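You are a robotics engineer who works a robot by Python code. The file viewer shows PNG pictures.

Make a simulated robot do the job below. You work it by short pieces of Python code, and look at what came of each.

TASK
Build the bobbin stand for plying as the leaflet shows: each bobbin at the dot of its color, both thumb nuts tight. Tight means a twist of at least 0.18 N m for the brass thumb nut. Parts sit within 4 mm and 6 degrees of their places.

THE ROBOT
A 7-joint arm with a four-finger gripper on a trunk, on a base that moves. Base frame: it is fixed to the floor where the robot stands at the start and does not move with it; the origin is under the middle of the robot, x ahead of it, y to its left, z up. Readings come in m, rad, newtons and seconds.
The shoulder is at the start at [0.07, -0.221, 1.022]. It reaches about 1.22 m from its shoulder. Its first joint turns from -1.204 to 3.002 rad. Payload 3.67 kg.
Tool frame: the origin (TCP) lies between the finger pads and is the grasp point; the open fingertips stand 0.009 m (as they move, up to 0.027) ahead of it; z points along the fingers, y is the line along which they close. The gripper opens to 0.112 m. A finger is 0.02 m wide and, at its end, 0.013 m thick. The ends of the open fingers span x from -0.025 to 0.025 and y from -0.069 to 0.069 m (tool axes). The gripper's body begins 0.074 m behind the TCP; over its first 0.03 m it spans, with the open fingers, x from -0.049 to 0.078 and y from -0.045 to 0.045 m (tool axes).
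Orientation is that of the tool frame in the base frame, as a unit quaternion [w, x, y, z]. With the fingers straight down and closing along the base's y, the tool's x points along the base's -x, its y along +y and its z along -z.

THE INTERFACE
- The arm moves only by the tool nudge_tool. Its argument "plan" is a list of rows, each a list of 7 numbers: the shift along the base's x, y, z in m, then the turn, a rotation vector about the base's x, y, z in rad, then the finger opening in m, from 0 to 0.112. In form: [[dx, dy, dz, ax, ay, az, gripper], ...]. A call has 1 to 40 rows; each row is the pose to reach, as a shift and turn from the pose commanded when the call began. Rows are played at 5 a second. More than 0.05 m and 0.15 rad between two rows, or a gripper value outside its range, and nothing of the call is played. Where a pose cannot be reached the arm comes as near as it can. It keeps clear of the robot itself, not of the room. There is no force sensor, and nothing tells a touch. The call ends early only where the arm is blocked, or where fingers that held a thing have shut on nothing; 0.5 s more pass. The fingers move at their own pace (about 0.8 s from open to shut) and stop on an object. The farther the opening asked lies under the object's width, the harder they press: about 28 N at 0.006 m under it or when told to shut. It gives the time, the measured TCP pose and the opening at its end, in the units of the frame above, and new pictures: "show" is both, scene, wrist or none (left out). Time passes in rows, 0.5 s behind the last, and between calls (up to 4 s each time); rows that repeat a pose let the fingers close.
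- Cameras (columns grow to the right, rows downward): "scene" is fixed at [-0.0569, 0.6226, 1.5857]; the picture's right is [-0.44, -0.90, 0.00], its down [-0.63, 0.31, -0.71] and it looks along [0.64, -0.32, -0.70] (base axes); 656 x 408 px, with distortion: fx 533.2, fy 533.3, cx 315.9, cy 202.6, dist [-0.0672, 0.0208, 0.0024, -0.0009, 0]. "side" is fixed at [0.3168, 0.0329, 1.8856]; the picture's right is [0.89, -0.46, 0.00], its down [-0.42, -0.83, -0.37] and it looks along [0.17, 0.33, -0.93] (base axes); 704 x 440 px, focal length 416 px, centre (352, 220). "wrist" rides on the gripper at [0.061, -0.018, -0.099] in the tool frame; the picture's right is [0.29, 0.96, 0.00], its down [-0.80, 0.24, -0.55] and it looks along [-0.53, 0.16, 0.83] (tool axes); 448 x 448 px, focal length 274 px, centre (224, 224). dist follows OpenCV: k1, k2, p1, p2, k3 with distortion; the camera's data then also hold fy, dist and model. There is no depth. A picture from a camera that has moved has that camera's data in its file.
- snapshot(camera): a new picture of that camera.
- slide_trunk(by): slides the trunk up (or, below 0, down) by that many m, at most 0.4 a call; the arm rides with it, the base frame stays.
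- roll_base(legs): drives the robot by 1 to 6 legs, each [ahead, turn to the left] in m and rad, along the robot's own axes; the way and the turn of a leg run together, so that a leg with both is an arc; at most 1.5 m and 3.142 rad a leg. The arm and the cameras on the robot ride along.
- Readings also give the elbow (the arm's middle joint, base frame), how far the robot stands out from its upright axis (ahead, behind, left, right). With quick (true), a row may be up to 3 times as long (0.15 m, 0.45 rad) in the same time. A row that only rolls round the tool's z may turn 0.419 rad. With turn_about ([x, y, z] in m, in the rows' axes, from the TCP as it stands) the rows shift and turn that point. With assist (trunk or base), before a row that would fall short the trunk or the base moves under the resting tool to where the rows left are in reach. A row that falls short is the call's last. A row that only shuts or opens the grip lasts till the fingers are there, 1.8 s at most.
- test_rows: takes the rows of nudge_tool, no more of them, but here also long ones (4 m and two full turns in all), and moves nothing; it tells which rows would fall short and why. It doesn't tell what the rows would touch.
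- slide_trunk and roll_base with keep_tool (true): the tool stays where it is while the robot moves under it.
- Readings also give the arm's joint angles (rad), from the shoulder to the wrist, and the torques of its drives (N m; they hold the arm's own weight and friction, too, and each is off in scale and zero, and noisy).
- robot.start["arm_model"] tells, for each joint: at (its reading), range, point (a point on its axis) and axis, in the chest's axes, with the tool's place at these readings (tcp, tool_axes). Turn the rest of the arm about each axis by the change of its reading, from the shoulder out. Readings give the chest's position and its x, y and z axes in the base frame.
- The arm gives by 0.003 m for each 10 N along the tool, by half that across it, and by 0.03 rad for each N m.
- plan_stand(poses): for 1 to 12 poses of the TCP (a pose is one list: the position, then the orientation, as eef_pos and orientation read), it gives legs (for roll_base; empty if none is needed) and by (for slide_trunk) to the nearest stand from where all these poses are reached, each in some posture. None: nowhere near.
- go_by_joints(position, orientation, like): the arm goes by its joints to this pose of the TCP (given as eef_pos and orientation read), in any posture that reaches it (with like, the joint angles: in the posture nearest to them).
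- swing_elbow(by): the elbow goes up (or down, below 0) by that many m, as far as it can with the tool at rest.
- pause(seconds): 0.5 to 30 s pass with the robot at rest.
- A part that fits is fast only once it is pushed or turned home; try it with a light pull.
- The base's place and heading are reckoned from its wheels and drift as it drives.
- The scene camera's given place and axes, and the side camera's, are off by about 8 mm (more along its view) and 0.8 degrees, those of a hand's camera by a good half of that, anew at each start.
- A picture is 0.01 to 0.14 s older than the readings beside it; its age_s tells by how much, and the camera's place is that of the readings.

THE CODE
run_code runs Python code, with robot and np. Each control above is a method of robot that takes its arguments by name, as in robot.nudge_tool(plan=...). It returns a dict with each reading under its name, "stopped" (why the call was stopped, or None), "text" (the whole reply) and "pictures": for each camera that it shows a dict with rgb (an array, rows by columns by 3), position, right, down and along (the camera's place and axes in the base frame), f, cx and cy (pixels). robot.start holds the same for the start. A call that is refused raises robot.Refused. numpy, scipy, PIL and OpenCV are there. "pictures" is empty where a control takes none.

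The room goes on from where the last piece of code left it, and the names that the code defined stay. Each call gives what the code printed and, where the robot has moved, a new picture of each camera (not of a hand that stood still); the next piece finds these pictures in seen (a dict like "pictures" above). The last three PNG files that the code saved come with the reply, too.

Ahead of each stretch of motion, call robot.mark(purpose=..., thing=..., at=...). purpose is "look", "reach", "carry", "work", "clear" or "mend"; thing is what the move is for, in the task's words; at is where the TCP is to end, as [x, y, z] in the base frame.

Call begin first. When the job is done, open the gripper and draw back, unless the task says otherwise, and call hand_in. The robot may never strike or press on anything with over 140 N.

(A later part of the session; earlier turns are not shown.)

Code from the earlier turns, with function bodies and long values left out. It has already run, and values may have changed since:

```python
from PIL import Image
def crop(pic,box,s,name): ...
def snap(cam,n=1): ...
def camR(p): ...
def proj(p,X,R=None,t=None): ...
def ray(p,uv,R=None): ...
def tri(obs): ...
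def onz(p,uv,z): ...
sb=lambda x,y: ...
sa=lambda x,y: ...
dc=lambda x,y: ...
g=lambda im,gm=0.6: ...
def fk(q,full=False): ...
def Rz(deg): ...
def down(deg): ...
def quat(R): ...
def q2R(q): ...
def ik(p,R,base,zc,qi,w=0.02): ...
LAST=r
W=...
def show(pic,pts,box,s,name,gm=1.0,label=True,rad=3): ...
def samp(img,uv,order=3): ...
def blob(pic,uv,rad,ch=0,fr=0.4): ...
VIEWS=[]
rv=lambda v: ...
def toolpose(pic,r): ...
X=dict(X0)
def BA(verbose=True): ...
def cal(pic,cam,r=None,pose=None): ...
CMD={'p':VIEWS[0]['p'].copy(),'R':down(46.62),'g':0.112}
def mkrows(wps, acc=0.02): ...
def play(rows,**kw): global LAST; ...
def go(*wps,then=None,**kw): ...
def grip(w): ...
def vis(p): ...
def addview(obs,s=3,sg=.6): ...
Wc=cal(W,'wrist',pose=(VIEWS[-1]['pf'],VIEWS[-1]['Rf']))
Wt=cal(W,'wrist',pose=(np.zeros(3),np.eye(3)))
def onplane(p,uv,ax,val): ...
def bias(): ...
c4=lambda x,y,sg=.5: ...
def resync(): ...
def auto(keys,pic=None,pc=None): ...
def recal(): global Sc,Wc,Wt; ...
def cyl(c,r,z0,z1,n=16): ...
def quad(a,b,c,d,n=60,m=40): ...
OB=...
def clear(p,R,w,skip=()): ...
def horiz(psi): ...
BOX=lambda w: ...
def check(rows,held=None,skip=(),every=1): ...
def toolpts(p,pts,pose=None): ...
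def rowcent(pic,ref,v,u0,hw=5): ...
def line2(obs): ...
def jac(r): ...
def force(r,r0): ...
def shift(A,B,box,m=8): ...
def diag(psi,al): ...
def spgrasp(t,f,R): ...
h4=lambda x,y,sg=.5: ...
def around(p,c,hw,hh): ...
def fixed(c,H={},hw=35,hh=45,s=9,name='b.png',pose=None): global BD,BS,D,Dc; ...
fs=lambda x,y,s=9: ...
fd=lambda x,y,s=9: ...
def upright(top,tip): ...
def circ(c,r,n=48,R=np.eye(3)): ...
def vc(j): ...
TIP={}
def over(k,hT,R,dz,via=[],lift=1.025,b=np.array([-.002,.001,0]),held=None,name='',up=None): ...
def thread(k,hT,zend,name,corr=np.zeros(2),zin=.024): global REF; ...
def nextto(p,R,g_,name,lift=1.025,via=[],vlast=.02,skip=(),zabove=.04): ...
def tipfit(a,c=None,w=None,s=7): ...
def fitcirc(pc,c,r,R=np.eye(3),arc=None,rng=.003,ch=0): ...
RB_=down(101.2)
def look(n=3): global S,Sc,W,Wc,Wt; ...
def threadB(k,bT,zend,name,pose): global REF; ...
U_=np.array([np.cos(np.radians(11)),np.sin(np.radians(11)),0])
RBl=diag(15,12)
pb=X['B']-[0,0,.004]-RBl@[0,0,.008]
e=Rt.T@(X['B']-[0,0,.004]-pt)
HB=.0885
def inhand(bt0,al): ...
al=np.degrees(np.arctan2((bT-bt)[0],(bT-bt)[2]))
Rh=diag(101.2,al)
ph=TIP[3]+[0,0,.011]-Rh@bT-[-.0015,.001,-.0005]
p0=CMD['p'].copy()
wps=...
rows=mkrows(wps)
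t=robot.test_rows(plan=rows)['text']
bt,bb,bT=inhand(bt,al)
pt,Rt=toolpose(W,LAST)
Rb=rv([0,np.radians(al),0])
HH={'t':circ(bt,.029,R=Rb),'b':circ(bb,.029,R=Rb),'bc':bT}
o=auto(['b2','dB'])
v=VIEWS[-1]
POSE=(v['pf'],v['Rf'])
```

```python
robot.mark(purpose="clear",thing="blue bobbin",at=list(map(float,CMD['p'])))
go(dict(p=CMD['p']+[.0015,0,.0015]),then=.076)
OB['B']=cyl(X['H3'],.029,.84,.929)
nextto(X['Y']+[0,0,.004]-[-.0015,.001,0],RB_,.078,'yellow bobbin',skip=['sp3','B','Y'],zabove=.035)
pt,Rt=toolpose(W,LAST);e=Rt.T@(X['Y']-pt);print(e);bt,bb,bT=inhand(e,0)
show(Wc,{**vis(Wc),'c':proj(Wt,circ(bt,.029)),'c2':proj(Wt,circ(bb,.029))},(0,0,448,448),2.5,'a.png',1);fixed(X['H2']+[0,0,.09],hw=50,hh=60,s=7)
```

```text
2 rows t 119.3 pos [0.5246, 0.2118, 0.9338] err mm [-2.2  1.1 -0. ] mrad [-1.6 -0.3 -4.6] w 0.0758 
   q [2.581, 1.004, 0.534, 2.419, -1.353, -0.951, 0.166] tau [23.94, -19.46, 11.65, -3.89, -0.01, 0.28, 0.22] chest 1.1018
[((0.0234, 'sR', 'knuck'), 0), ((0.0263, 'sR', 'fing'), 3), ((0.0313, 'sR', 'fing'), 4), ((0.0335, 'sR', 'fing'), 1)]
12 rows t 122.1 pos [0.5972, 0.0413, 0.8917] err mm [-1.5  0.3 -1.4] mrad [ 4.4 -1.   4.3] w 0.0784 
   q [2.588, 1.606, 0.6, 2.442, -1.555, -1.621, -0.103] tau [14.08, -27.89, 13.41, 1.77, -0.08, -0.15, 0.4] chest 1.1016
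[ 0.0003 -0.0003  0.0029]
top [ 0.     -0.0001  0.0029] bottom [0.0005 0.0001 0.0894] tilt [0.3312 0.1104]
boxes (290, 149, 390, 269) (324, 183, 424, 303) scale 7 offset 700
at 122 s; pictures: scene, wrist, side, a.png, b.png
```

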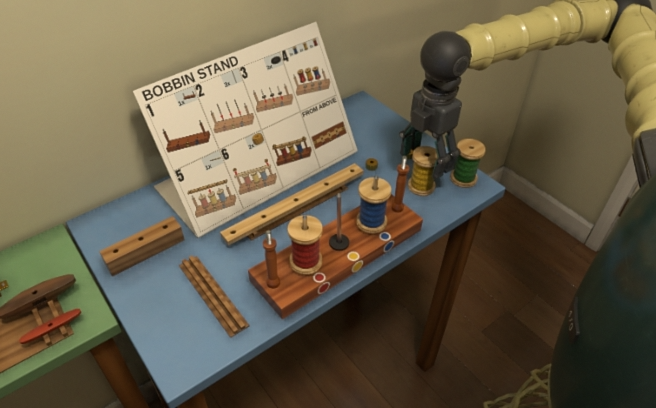

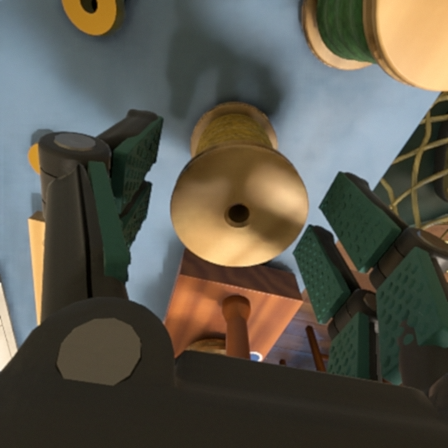

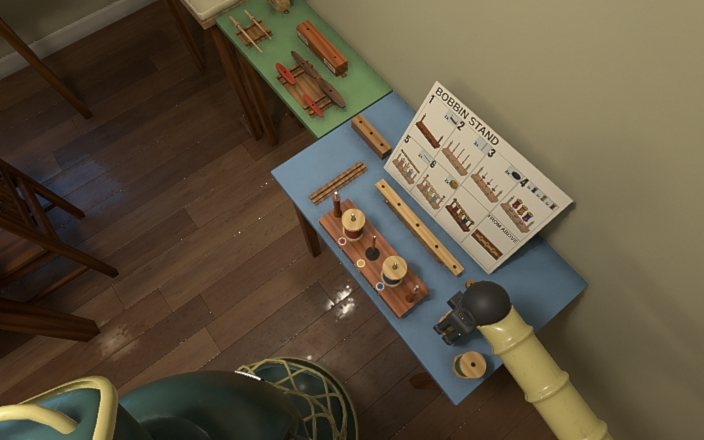

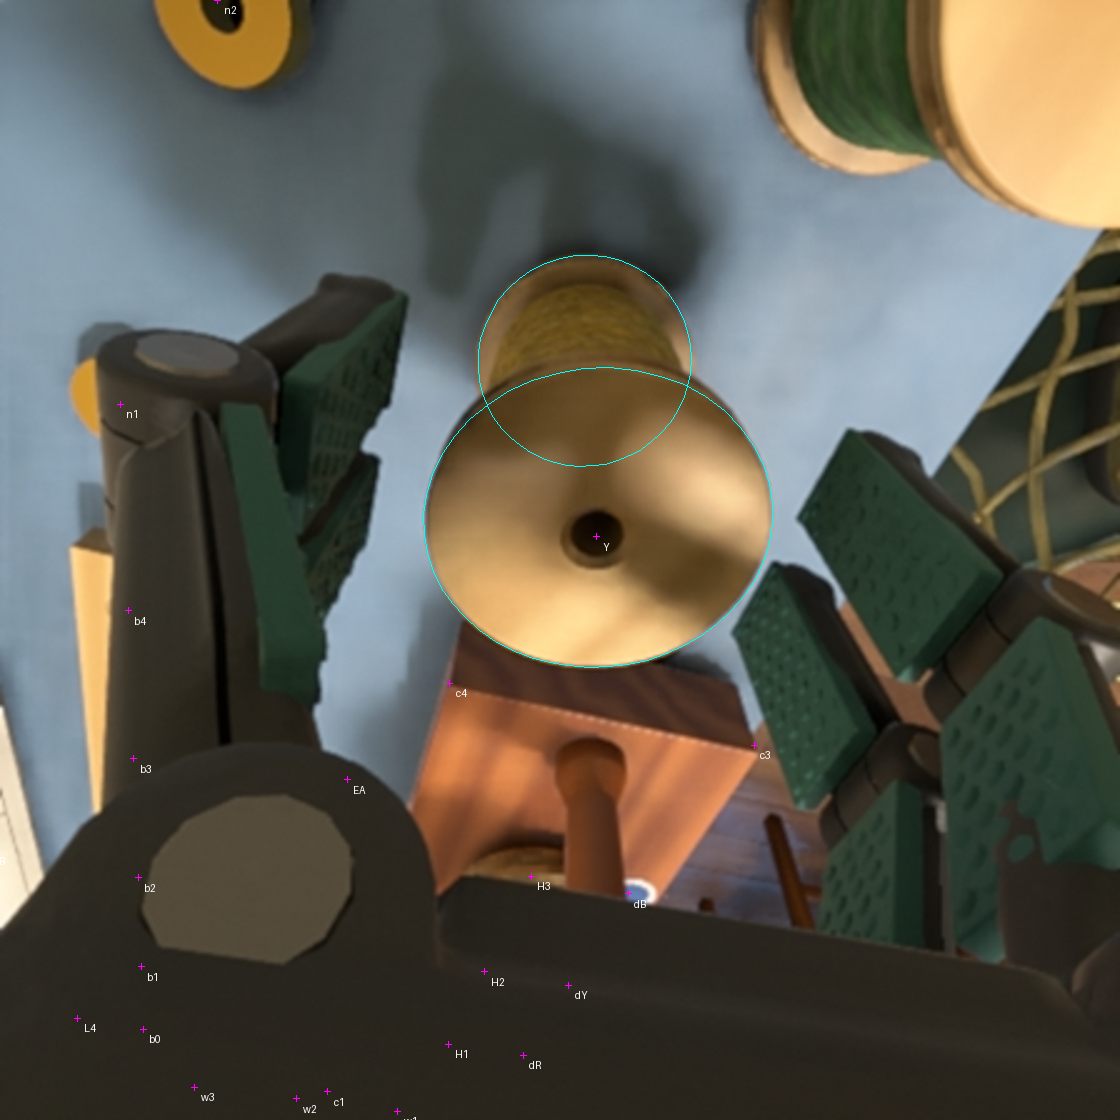

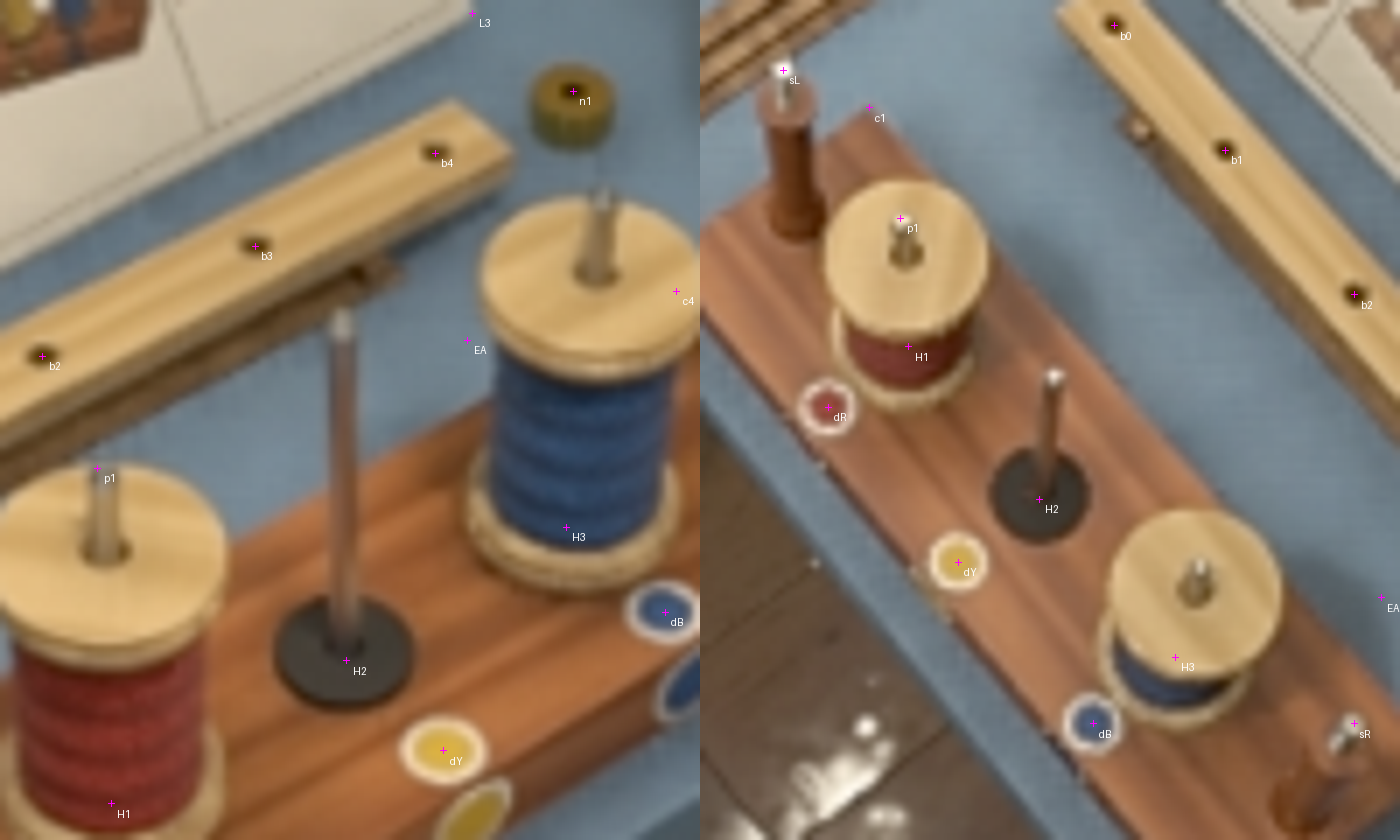

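```python
TIP[1]=tipfit((103,468),(903,219));TIP[3]=tipfit((603,192),(1201,567));TIP[2]=(TIP[2]+tipfit((342,314),(1054,376)))/2
for k in TIP: print(k,TIP[k]-X[f'H{k}'])
YV=dict(W=W,r=LAST)
grip(.048);look();assert .053<LAST['width']<.061
pt,Rt=toolpose(W,LAST);bt,bb,bT=inhand(Rt.T@(X['Y']-pt),0);OB.pop('Y')
over(2,bT,RB_,.011,lift=1.09,name='yellow bobbin',b=np.array([-.0015,.001,-.001]),held=(bt,bT))
bt,bb,bT=inhand(bt,0);pt,Rt=toolpose(W,LAST);print(pt+Rt@bT-TIP[2])
HH={'t':circ(bt,.029),'b':circ(bb,.029),'bc':bT}
show(Wc,{**vis(Wc),**{f'T{k}':proj(Wc,v) for k,v in TIP.items()},**toolpts(Wc,HH)},(0,0,448,380),3,'a.png',.8)
```

```text
spread [[-0.5, -0.5], [0.3, 0.2]]
  spread [[-0.2, 0.7], [0.1, -0.3]]
  spread [[-0.4, 0.1], [0.8, -0.2]]
1 [-0.002   0.0013  0.126 ]
2 [0.0022 0.0038 0.1258]
3 [-0.003   0.0004  0.1258]
1 rows t 123.2 pos [0.5973, 0.041, 0.8916] err mm [-1.4  0.  -1.5] mrad [ 1.8 -4.1  1.5] w 0.0554 
   q [2.588, 1.606, 0.6, 2.443, -1.56, -1.621, -0.101] tau [13.65, -27.74, 12.9, 1.3, -0.06, -0.15, 0.27] chest 1.1016
top [-0.0002  0.0004  0.0033] bottom [0.0007 0.0001 0.0898] tilt [ 0.552  -0.2208]
0 [0.599 0.041 0.907] [(0.0384, 'G', 'fing'), (0.0471, 'G', 'knuck')] (0.071, 'G')
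2 [0.599 0.041 0.971] [(0.0669, 'G', 'fing'), (0.0777, 'sR', 'fing')] (0.071, 'G')
4 [0.599 0.042 1.05 ] [(0.102, 'sR', 'fing'), (0.1263, 'sR', 'knuck')] (0.099, 'G')
6 [0.58  0.096 1.09 ] [(0.0994, 'sR', 'fing'), (0.1391, 'sR', 'knuck')] (0.069, 'sR')
8 [0.555 0.171 1.09 ] [(0.095, 'sR', 'fing'), (0.1009, 'sp3', 'fing')] (0.039, 'sR')
10 [0.53  0.246 1.09 ] [(0.099, 'sp3', 'fing'), (0.1009, 'sp2', 'fing')] (0.044, 'sp3')
12 [0.513 0.295 1.078] [(0.0865, 'sp2', 'fing'), (0.0978, 'sp1', 'fing')] (0.022, 'sp2')
13 [0.513 0.295 1.065] [(0.0743, 'sp2', 'fing'), (0.0872, 'sp1', 'fing')] (0.01, 'sp2')
every row is in reach
14 rows t 126.4 pos [0.5122, 0.2972, 1.0653] err mm [-0.7  2.3 -0. ] mrad [-1.5  1.3 -5.7] w 0.0554 
   q [2.44, 0.808, 0.96, 2.166, -1.051, -1.344, 0.168] tau [30.06, -11.96, 13.69, -6.48, -0.05, -0.03, 0.31] chest 1.1014
top [-0.0001  0.0003  0.0033] bottom [0.0004 0.0007 0.0898] tilt [0.3312 0.2208]
[0.0007 0.0013 0.0123]
at 126 s; pictures: scene, wrist, side, a.png
```

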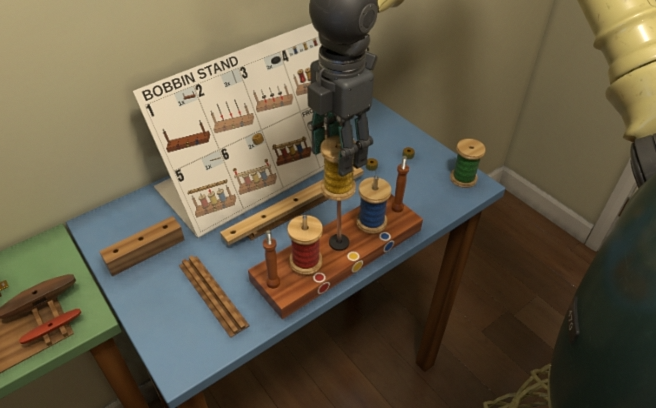

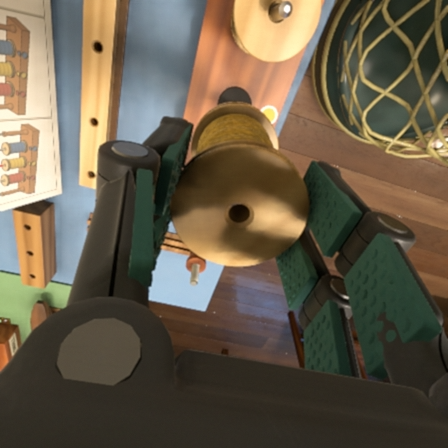

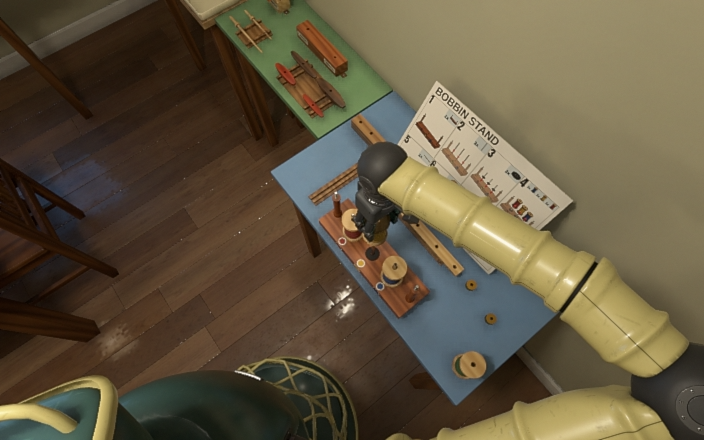

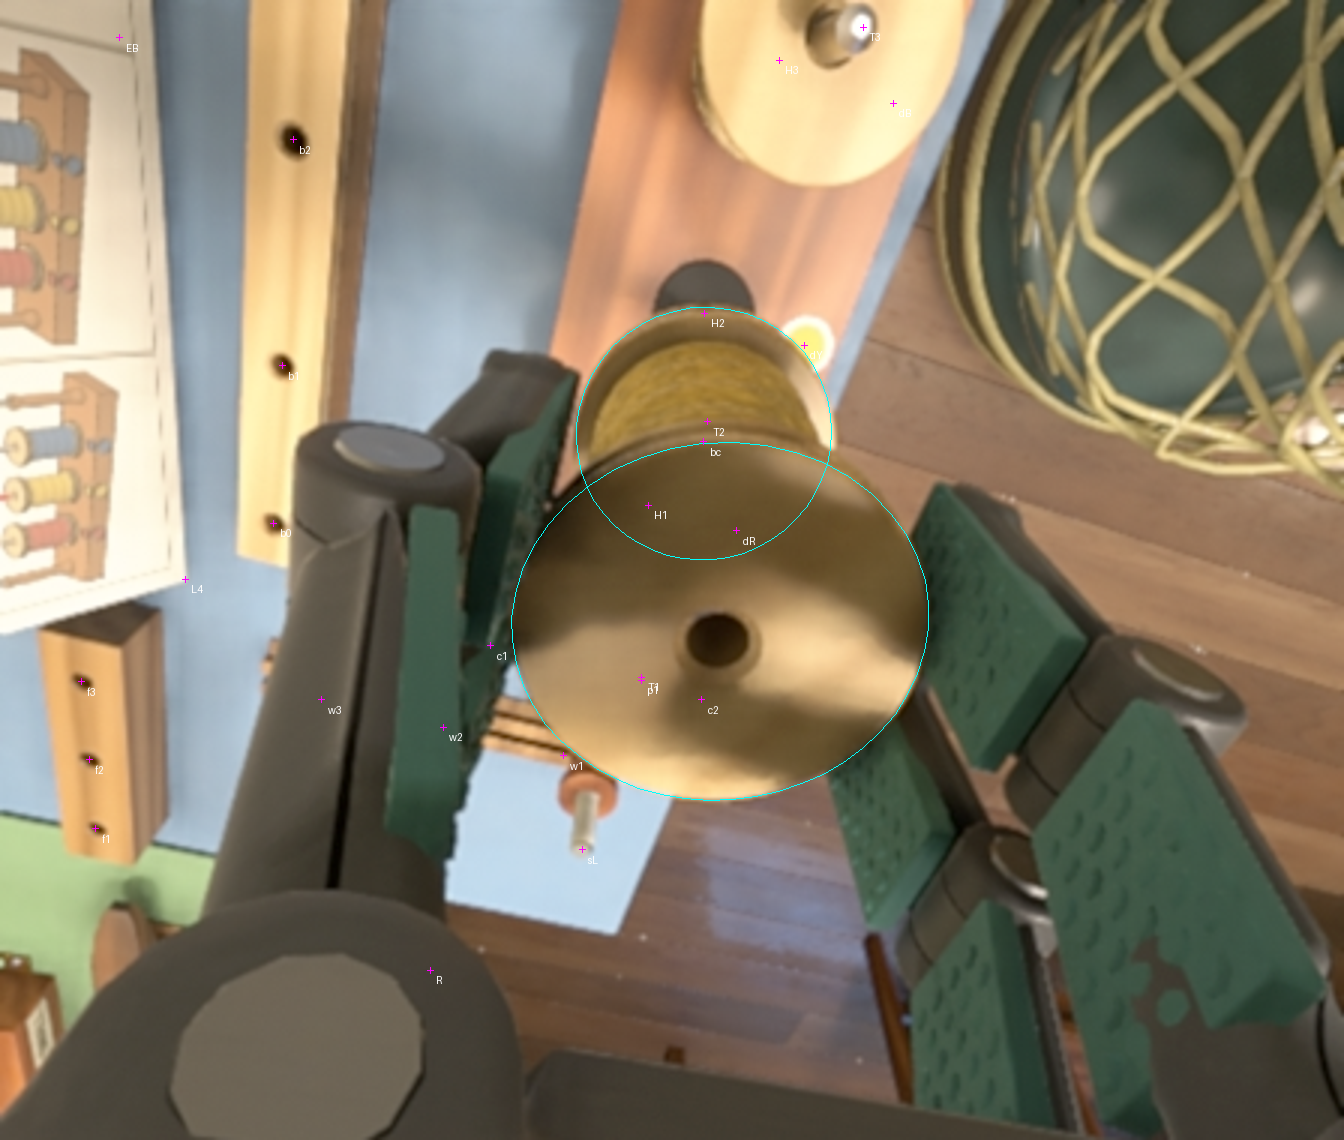

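```python
POSE=toolpose(W,LAST)
threadB(2,bT,.8405,'yellow bobbin onto its spindle',POSE)
pt,Rt=toolpose(W,LAST);print(pt+Rt@bT-X['H2'],pt+Rt@bt-X['H2'])
```

```text
corr [-0.0007 -0.0013  0.    ]
4 rows t 127.8 pos [0.5096, 0.2954, 1.0452] err mm [-2.7  1.8 -0.1] mrad [-2.8 -0.3 -8.5] w 0.0554 
   q [2.424, 0.806, 0.939, 2.189, -1.08, -1.309, 0.182] tau [30.01, -11.44, 12.64, -6.11, 0.0, -0.09, 0.43] chest 1.1024
   F on tool [-0.   0.4  1.5] dtau [-0.05  0.52 -1.05  0.37  0.05 -0.06  0.12]
8 rows t 129.7 pos [0.5079, 0.2924, 0.934] err mm [-2.2  2.6  1.9] mrad [-2.3 -5.9 -2.9] w 0.0554 
   q [2.297, 0.785, 0.846, 2.255, -1.271, -1.154, 0.272] tau [29.64, -11.33, 11.11, -2.79, 0.39, 0.45, 0.34] chest 1.1028
   F on tool [ 3.2 -0.3  6.3] dtau [-0.42  0.63 -2.58  3.69  0.44  0.48  0.03]
[-0.0021  0.0005  0.0063] [-0.0024  0.0012  0.0948]
at 130 s; pictures: scene, wrist, side
```

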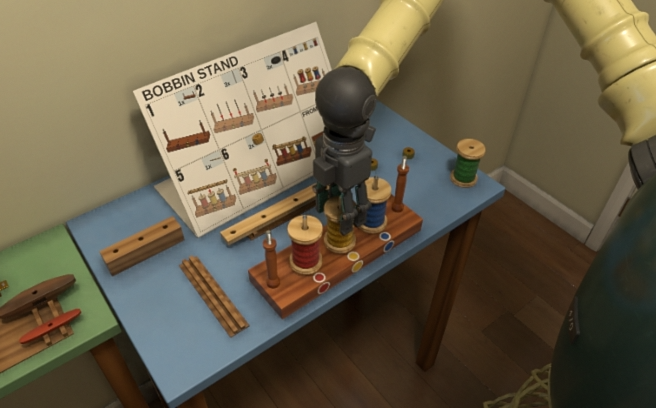

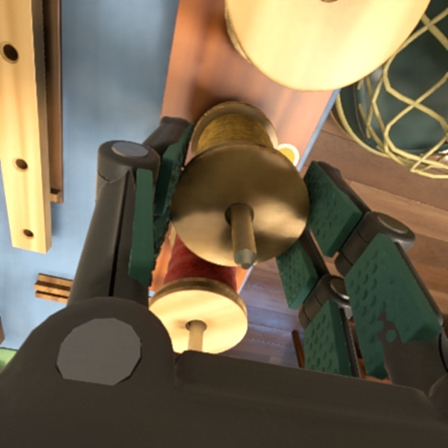

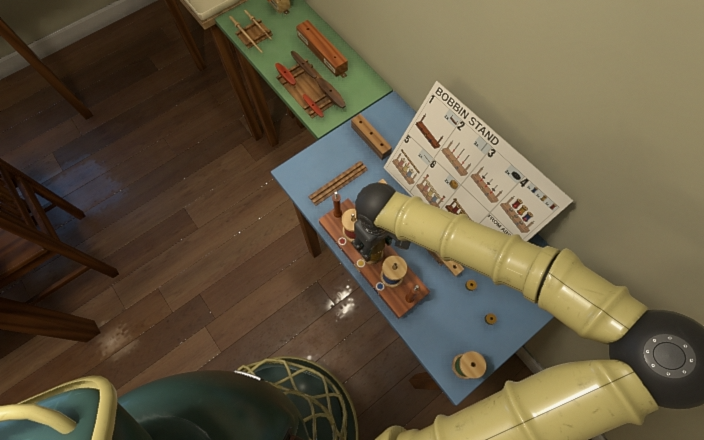

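```python
robot.mark(purpose="clear",thing="yellow bobbin",at=list(map(float,CMD['p'])))
go(dict(p=CMD['p']+[.0015,-.001,.0015]),then=.076)
OB['Y']=cyl(X['H2'],.029,.84,.930)
ang=lambda d:np.degrees(np.arctan2(d[1],d[0]))
yb=ang(X['b0']-X['b4']);ys=ang(X['sL']-X['sR']);print(yb,ys,X['b2'],np.linalg.norm(X['b0']-X['b4']))
Rbar=down(yb+.2)
nextto(X['b2']+[0,0,.0125]-[-.0015,.001,-.0005],Rbar,.048,'top bar',skip=['sp2','Y','bar'],zabove=.035)
pt,Rt=toolpose(W,LAST);print([Rt.T@(X[k]-pt) for k in('b0','b2','b4')])
show(Wc,vis(Wc),(0,0,448,448),3,'a.png',.9);fixed(X['H2']+[0,0,.12],hw=50,hh=45,s=7)
```

```text
2 rows t 130.4 pos [0.5097, 0.2901, 0.9312] err mm [-1.9  1.3 -2.4] mrad [-1.  -4.4 -2.9] w 0.0764 
   q [2.299, 0.791, 0.843, 2.257, -1.274, -1.154, 0.271] tau [31.57, -10.87, 13.21, -4.03, 0.18, -0.1, 0.23] chest 1.1025
100.15747575811689 101.16882516961554 [0.66   0.3099 0.8249] 0.2952824730738888
[((0.0173, 'leaf', 'fing'), 12), ((0.0214, 'B', 'fing'), 0), ((0.0225, 'leaf', 'fing'), 11), ((0.0292, 'B', 'fing'), 1)]
13 rows t 133.5 pos [0.6599, 0.3103, 0.8359] err mm [-1.6  1.4 -2. ] mrad [-4.1 -1.8  0.5] w 0.0477 
   q [2.117, 0.841, 0.77, 1.977, -1.368, -1.105, 0.002] tau [36.88, -10.74, 14.57, -0.94, -0.02, -0.09, 0.45] chest 1.1034
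[array([-0.1471, -0.0002,  0.0114]), array([0.0005, 0.0005, 0.0121]), array([0.1482, 0.0013, 0.0125])]
boxes (291, 151, 391, 241) (324, 194, 424, 284) scale 7 offset 700
at 133 s; pictures: scene, wrist, side, a.png, b.png
```

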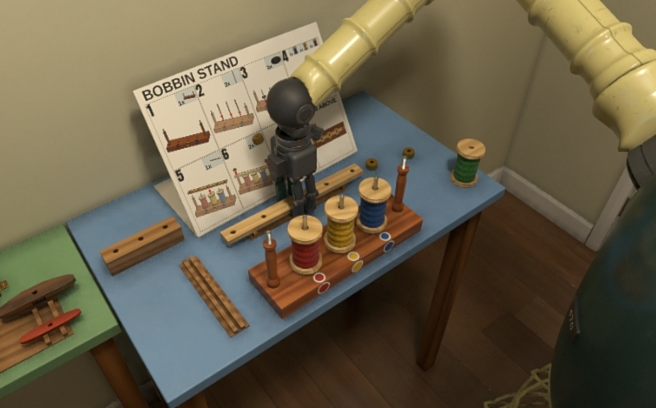

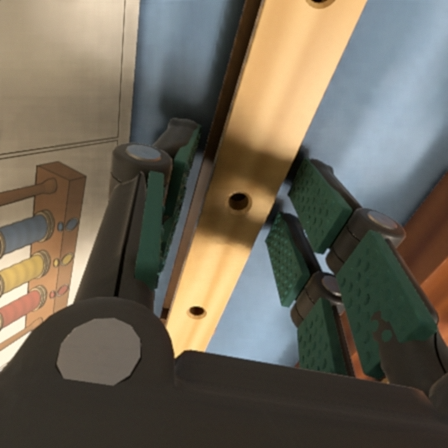

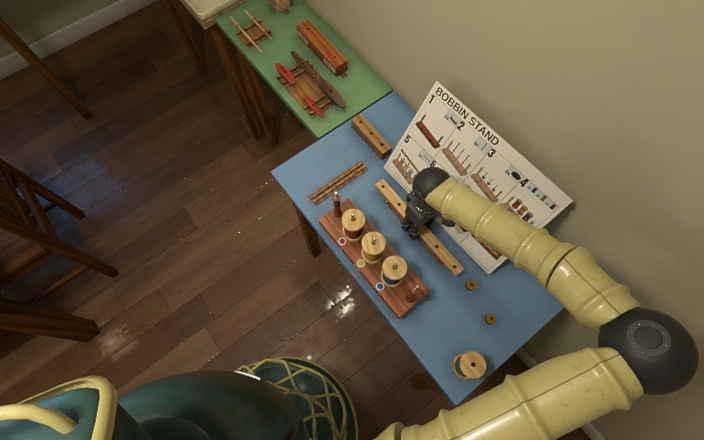

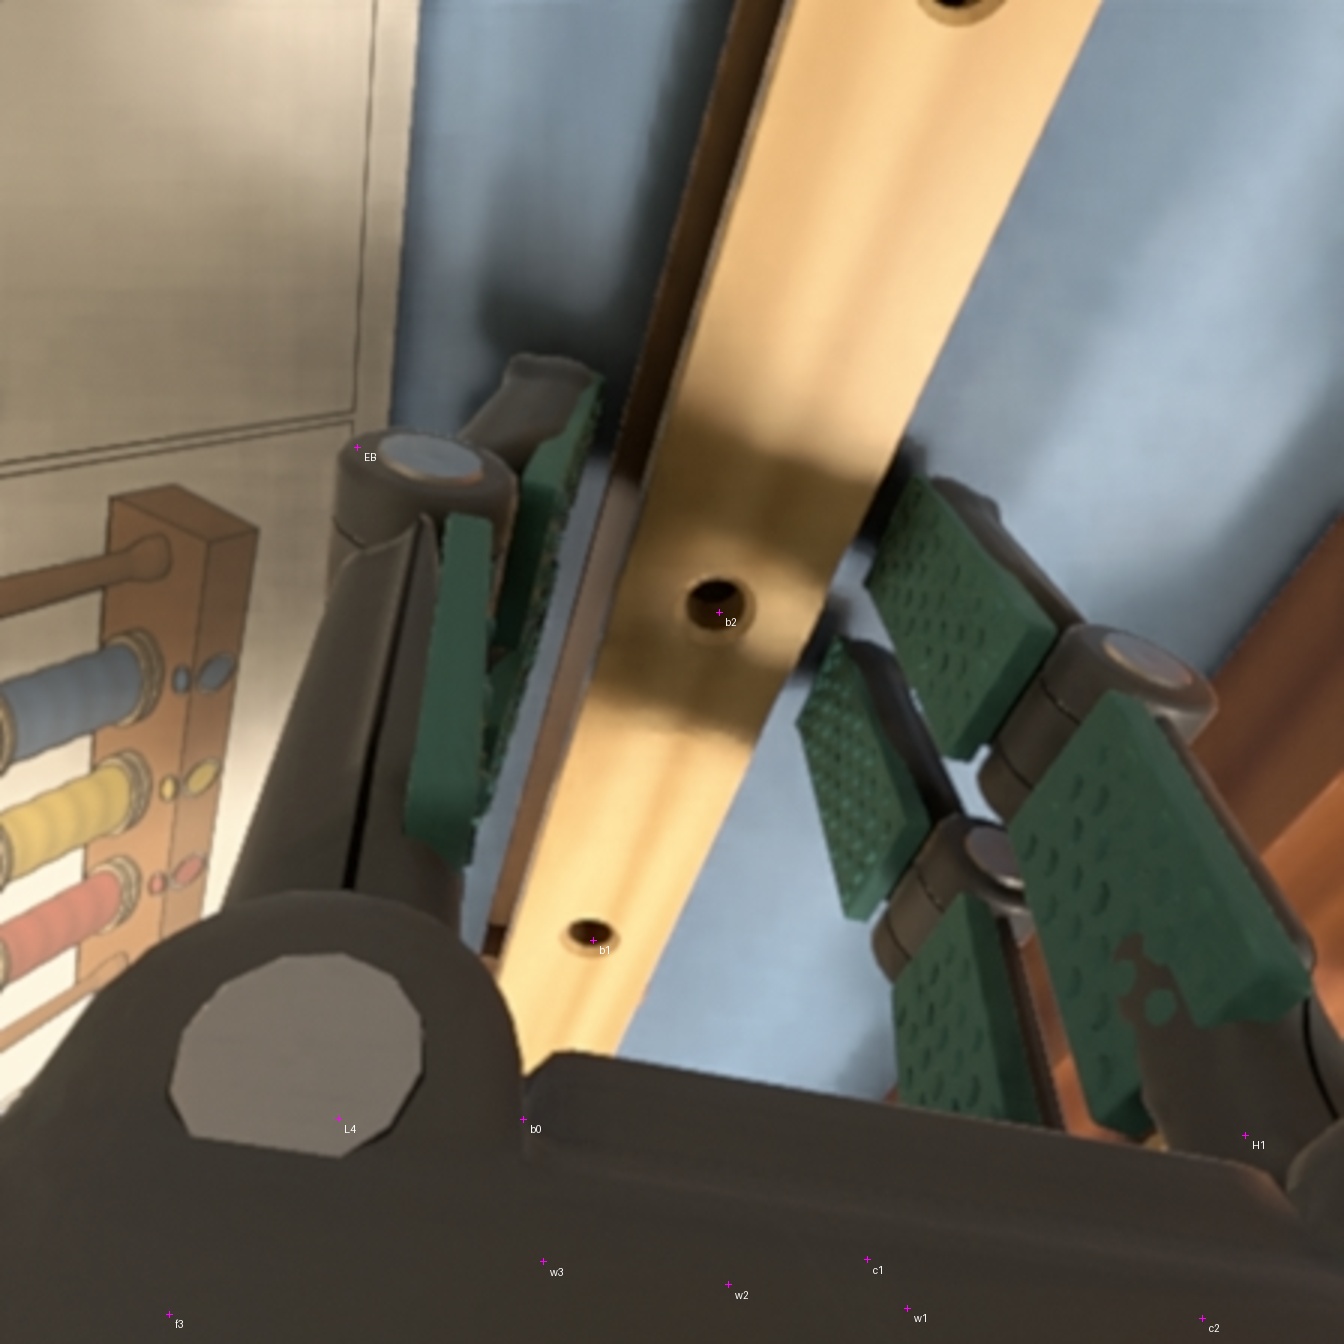

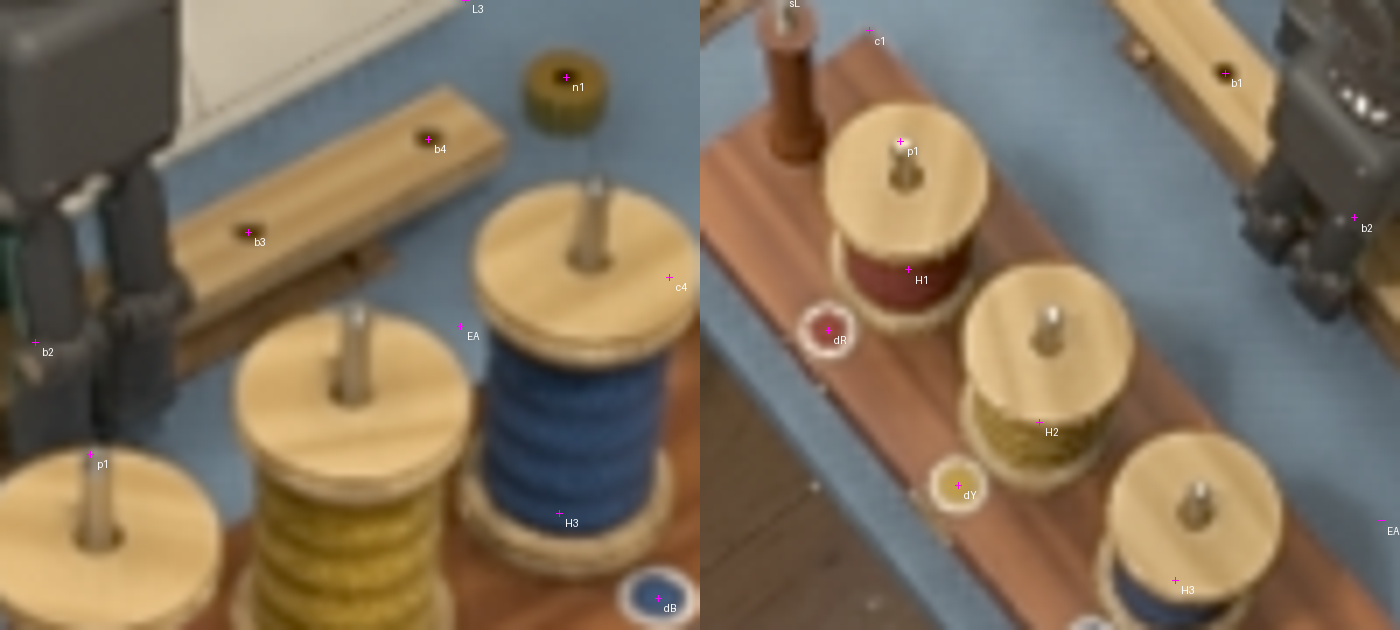

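```python
TIP[2]=tipfit((356,307),(1052,314))
for k in TIP: print(k,TIP[k]-X[f'H{k}'])
addview({'b2':(716,611,.4),'b1':(591,937,.4)});BA(False)
grip(.016);look(4);pt,Rt=toolpose(W,LAST);zt=pt[2]-X['b2'][2];print(zt)
d1=np.linalg.norm(X['b1']-X['b3'])/2;d0=np.linalg.norm(X['b0']-X['b4'])/2;print(d1,d0)
h2=fitcirc(Wt,[.001,0,zt],.0062,rng=.0015);h1=fitcirc(Wt,[.001-d1,0,zt],.0062,rng=.0015);h3=fitcirc(Wt,[.001+d1,0,zt],.0062,rng=.0015,arc=(105,215));print(h1,h2,h3)
im=Image.new('RGB',(1500,500))
for i,h in enumerate((h1,h2,h3)):
    bx=around(Wt,h,25,25);print(bx);im.paste(show(Wt,{'a':proj(Wt,circ(h,.0062)),'c':proj(Wt,h)},bx,10,None,.8),(500*i,0))
im.save('a.png')
```

```text
spread [[-0.1, 0.5], [0.0, -0.2]]
1 [-0.002   0.0013  0.126 ]
2 [-0.0016 -0.0001  0.1258]
3 [-0.003   0.0004  0.1258]
1 rows t 134.1 pos [0.6599, 0.3103, 0.8357] err mm [-1.6  1.4 -2.2] mrad [-2.8 -0.3  0.5] w 0.0298 
   q [2.117, 0.841, 0.77, 1.977, -1.367, -1.105, 0.002] tau [37.51, -10.22, 15.08, -1.05, 0.03, -0.16, 0.28] chest 1.1033
0.011980809718244556
0.07793443622857375 0.14769265066080206
[-0.0786 -0.0001  0.012 ] [-0.0008  0.0003  0.012 ] [0.0784 0.0002 0.012 ]
(171, 289, 221, 339)
(213, 181, 263, 231)
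(297, -41, 347, 8)
at 134 s; pictures: scene, wrist, side, a.png
```

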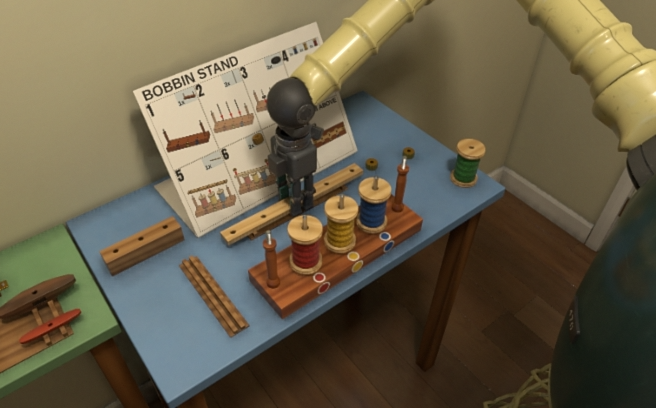

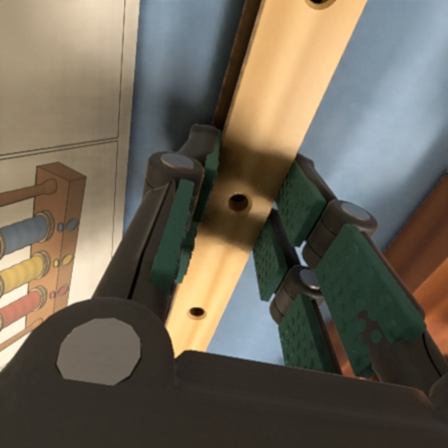

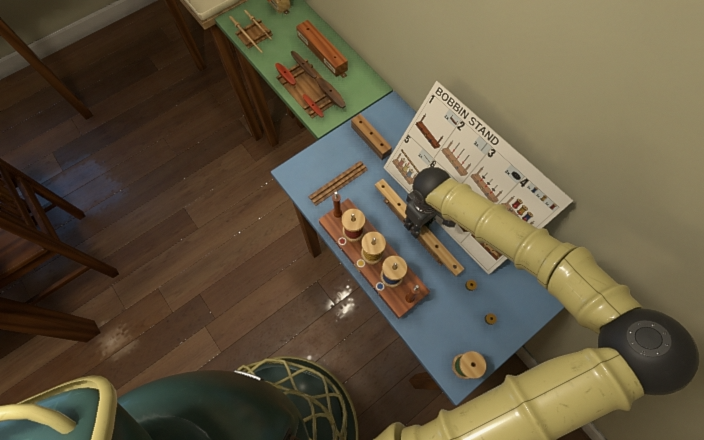

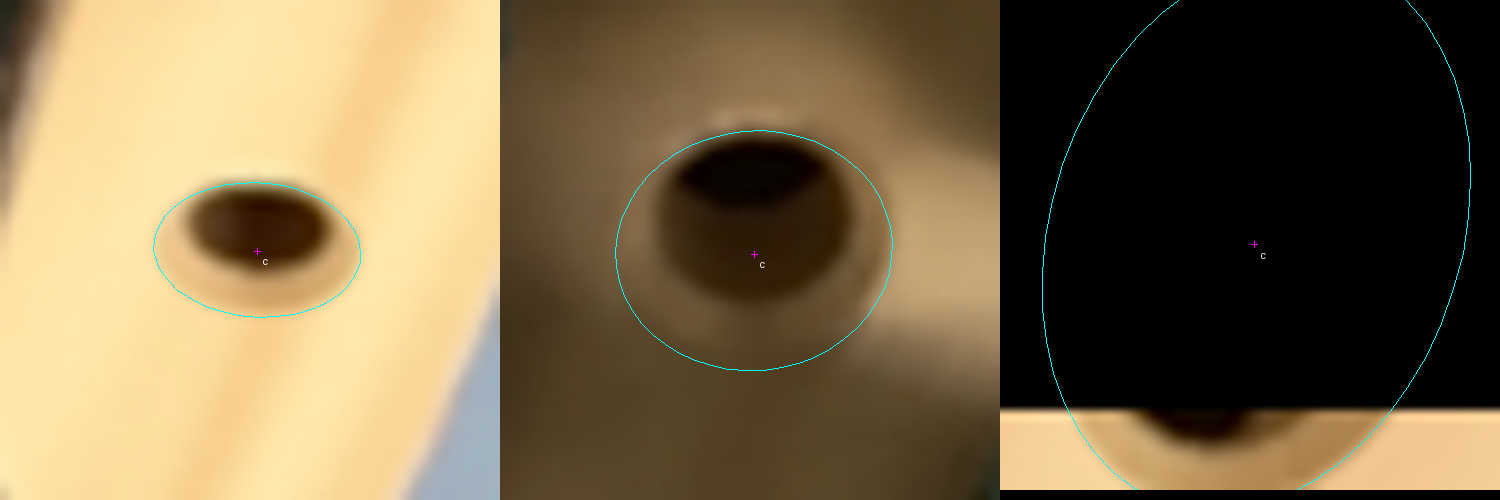

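```python
OB.pop('bar');WG=W
cT=np.array([.0001,.0002,zt]);BH={f'h{i}':cT+[x,0,0] for i,x in enumerate((-d0,-d1,0,d1,d0))}
mid=(X['sL']+X['sR'])/2;Rh=down(ys+.1);ph=mid+[0,0,.0195]-Rh@cT-[-.0018,.0012,-.001];p0=CMD['p'].copy()
robot.mark(purpose="carry",thing="top bar",at=list(map(float,ph-[0,0,.03])))
go(dict(p=p0+[0,0,.015],v=.015),dict(p=np.r_[p0[:2],1.025],v=.035,r=.06),dict(p=np.r_[ph[:2],1.02],R=Rh,v=.03,r=.018),dict(p=ph,v=.01))
look(5);print(shift(WG,W,(180,295,215,330)),shift(WG,W,(222,185,255,220)))
pt,Rt=toolpose(W,LAST);print(pt+Rt@BH['h0']-X['sL'],pt+Rt@BH['h4']-X['sR'])
show(Wc,{**vis(Wc),**toolpts(Wc,BH)},(0,0,448,448),3,'a.png',.9);fixed(X['sL'],BH,hw=30,hh=30,s=12,name='b.png');BL=(BS,BD);fixed(X['sR'],BH,hw=30,hh=30,s=12,name='c.png')
```

```text
test: every row is in reach
13 rows t 137.1 pos [0.5102, 0.2926, 0.9989] err mm [-1.1  2.1 -0.5] mrad [ 1.3  1.5 -5.4] w 0.0298 
   q [2.372, 0.81, 0.902, 2.225, -1.159, -1.244, 0.215] tau [29.81, -10.85, 13.53, -4.65, -0.01, 0.13, 0.33] chest 1.1033
(array([0., 0.]), 0.994) (array([1.3333, 6.8333]), 0.683)
[0.0013 0.0009 0.0204] [0.0003 0.0007 0.0198]
boxes (238, 202, 298, 262) (305, 163, 365, 223) scale 12 offset 720
boxes (374, 127, 434, 187) (387, 256, 447, 316) scale 12 offset 720
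at 137 s; pictures: scene, wrist, side, a.png, b.png, c.png
```

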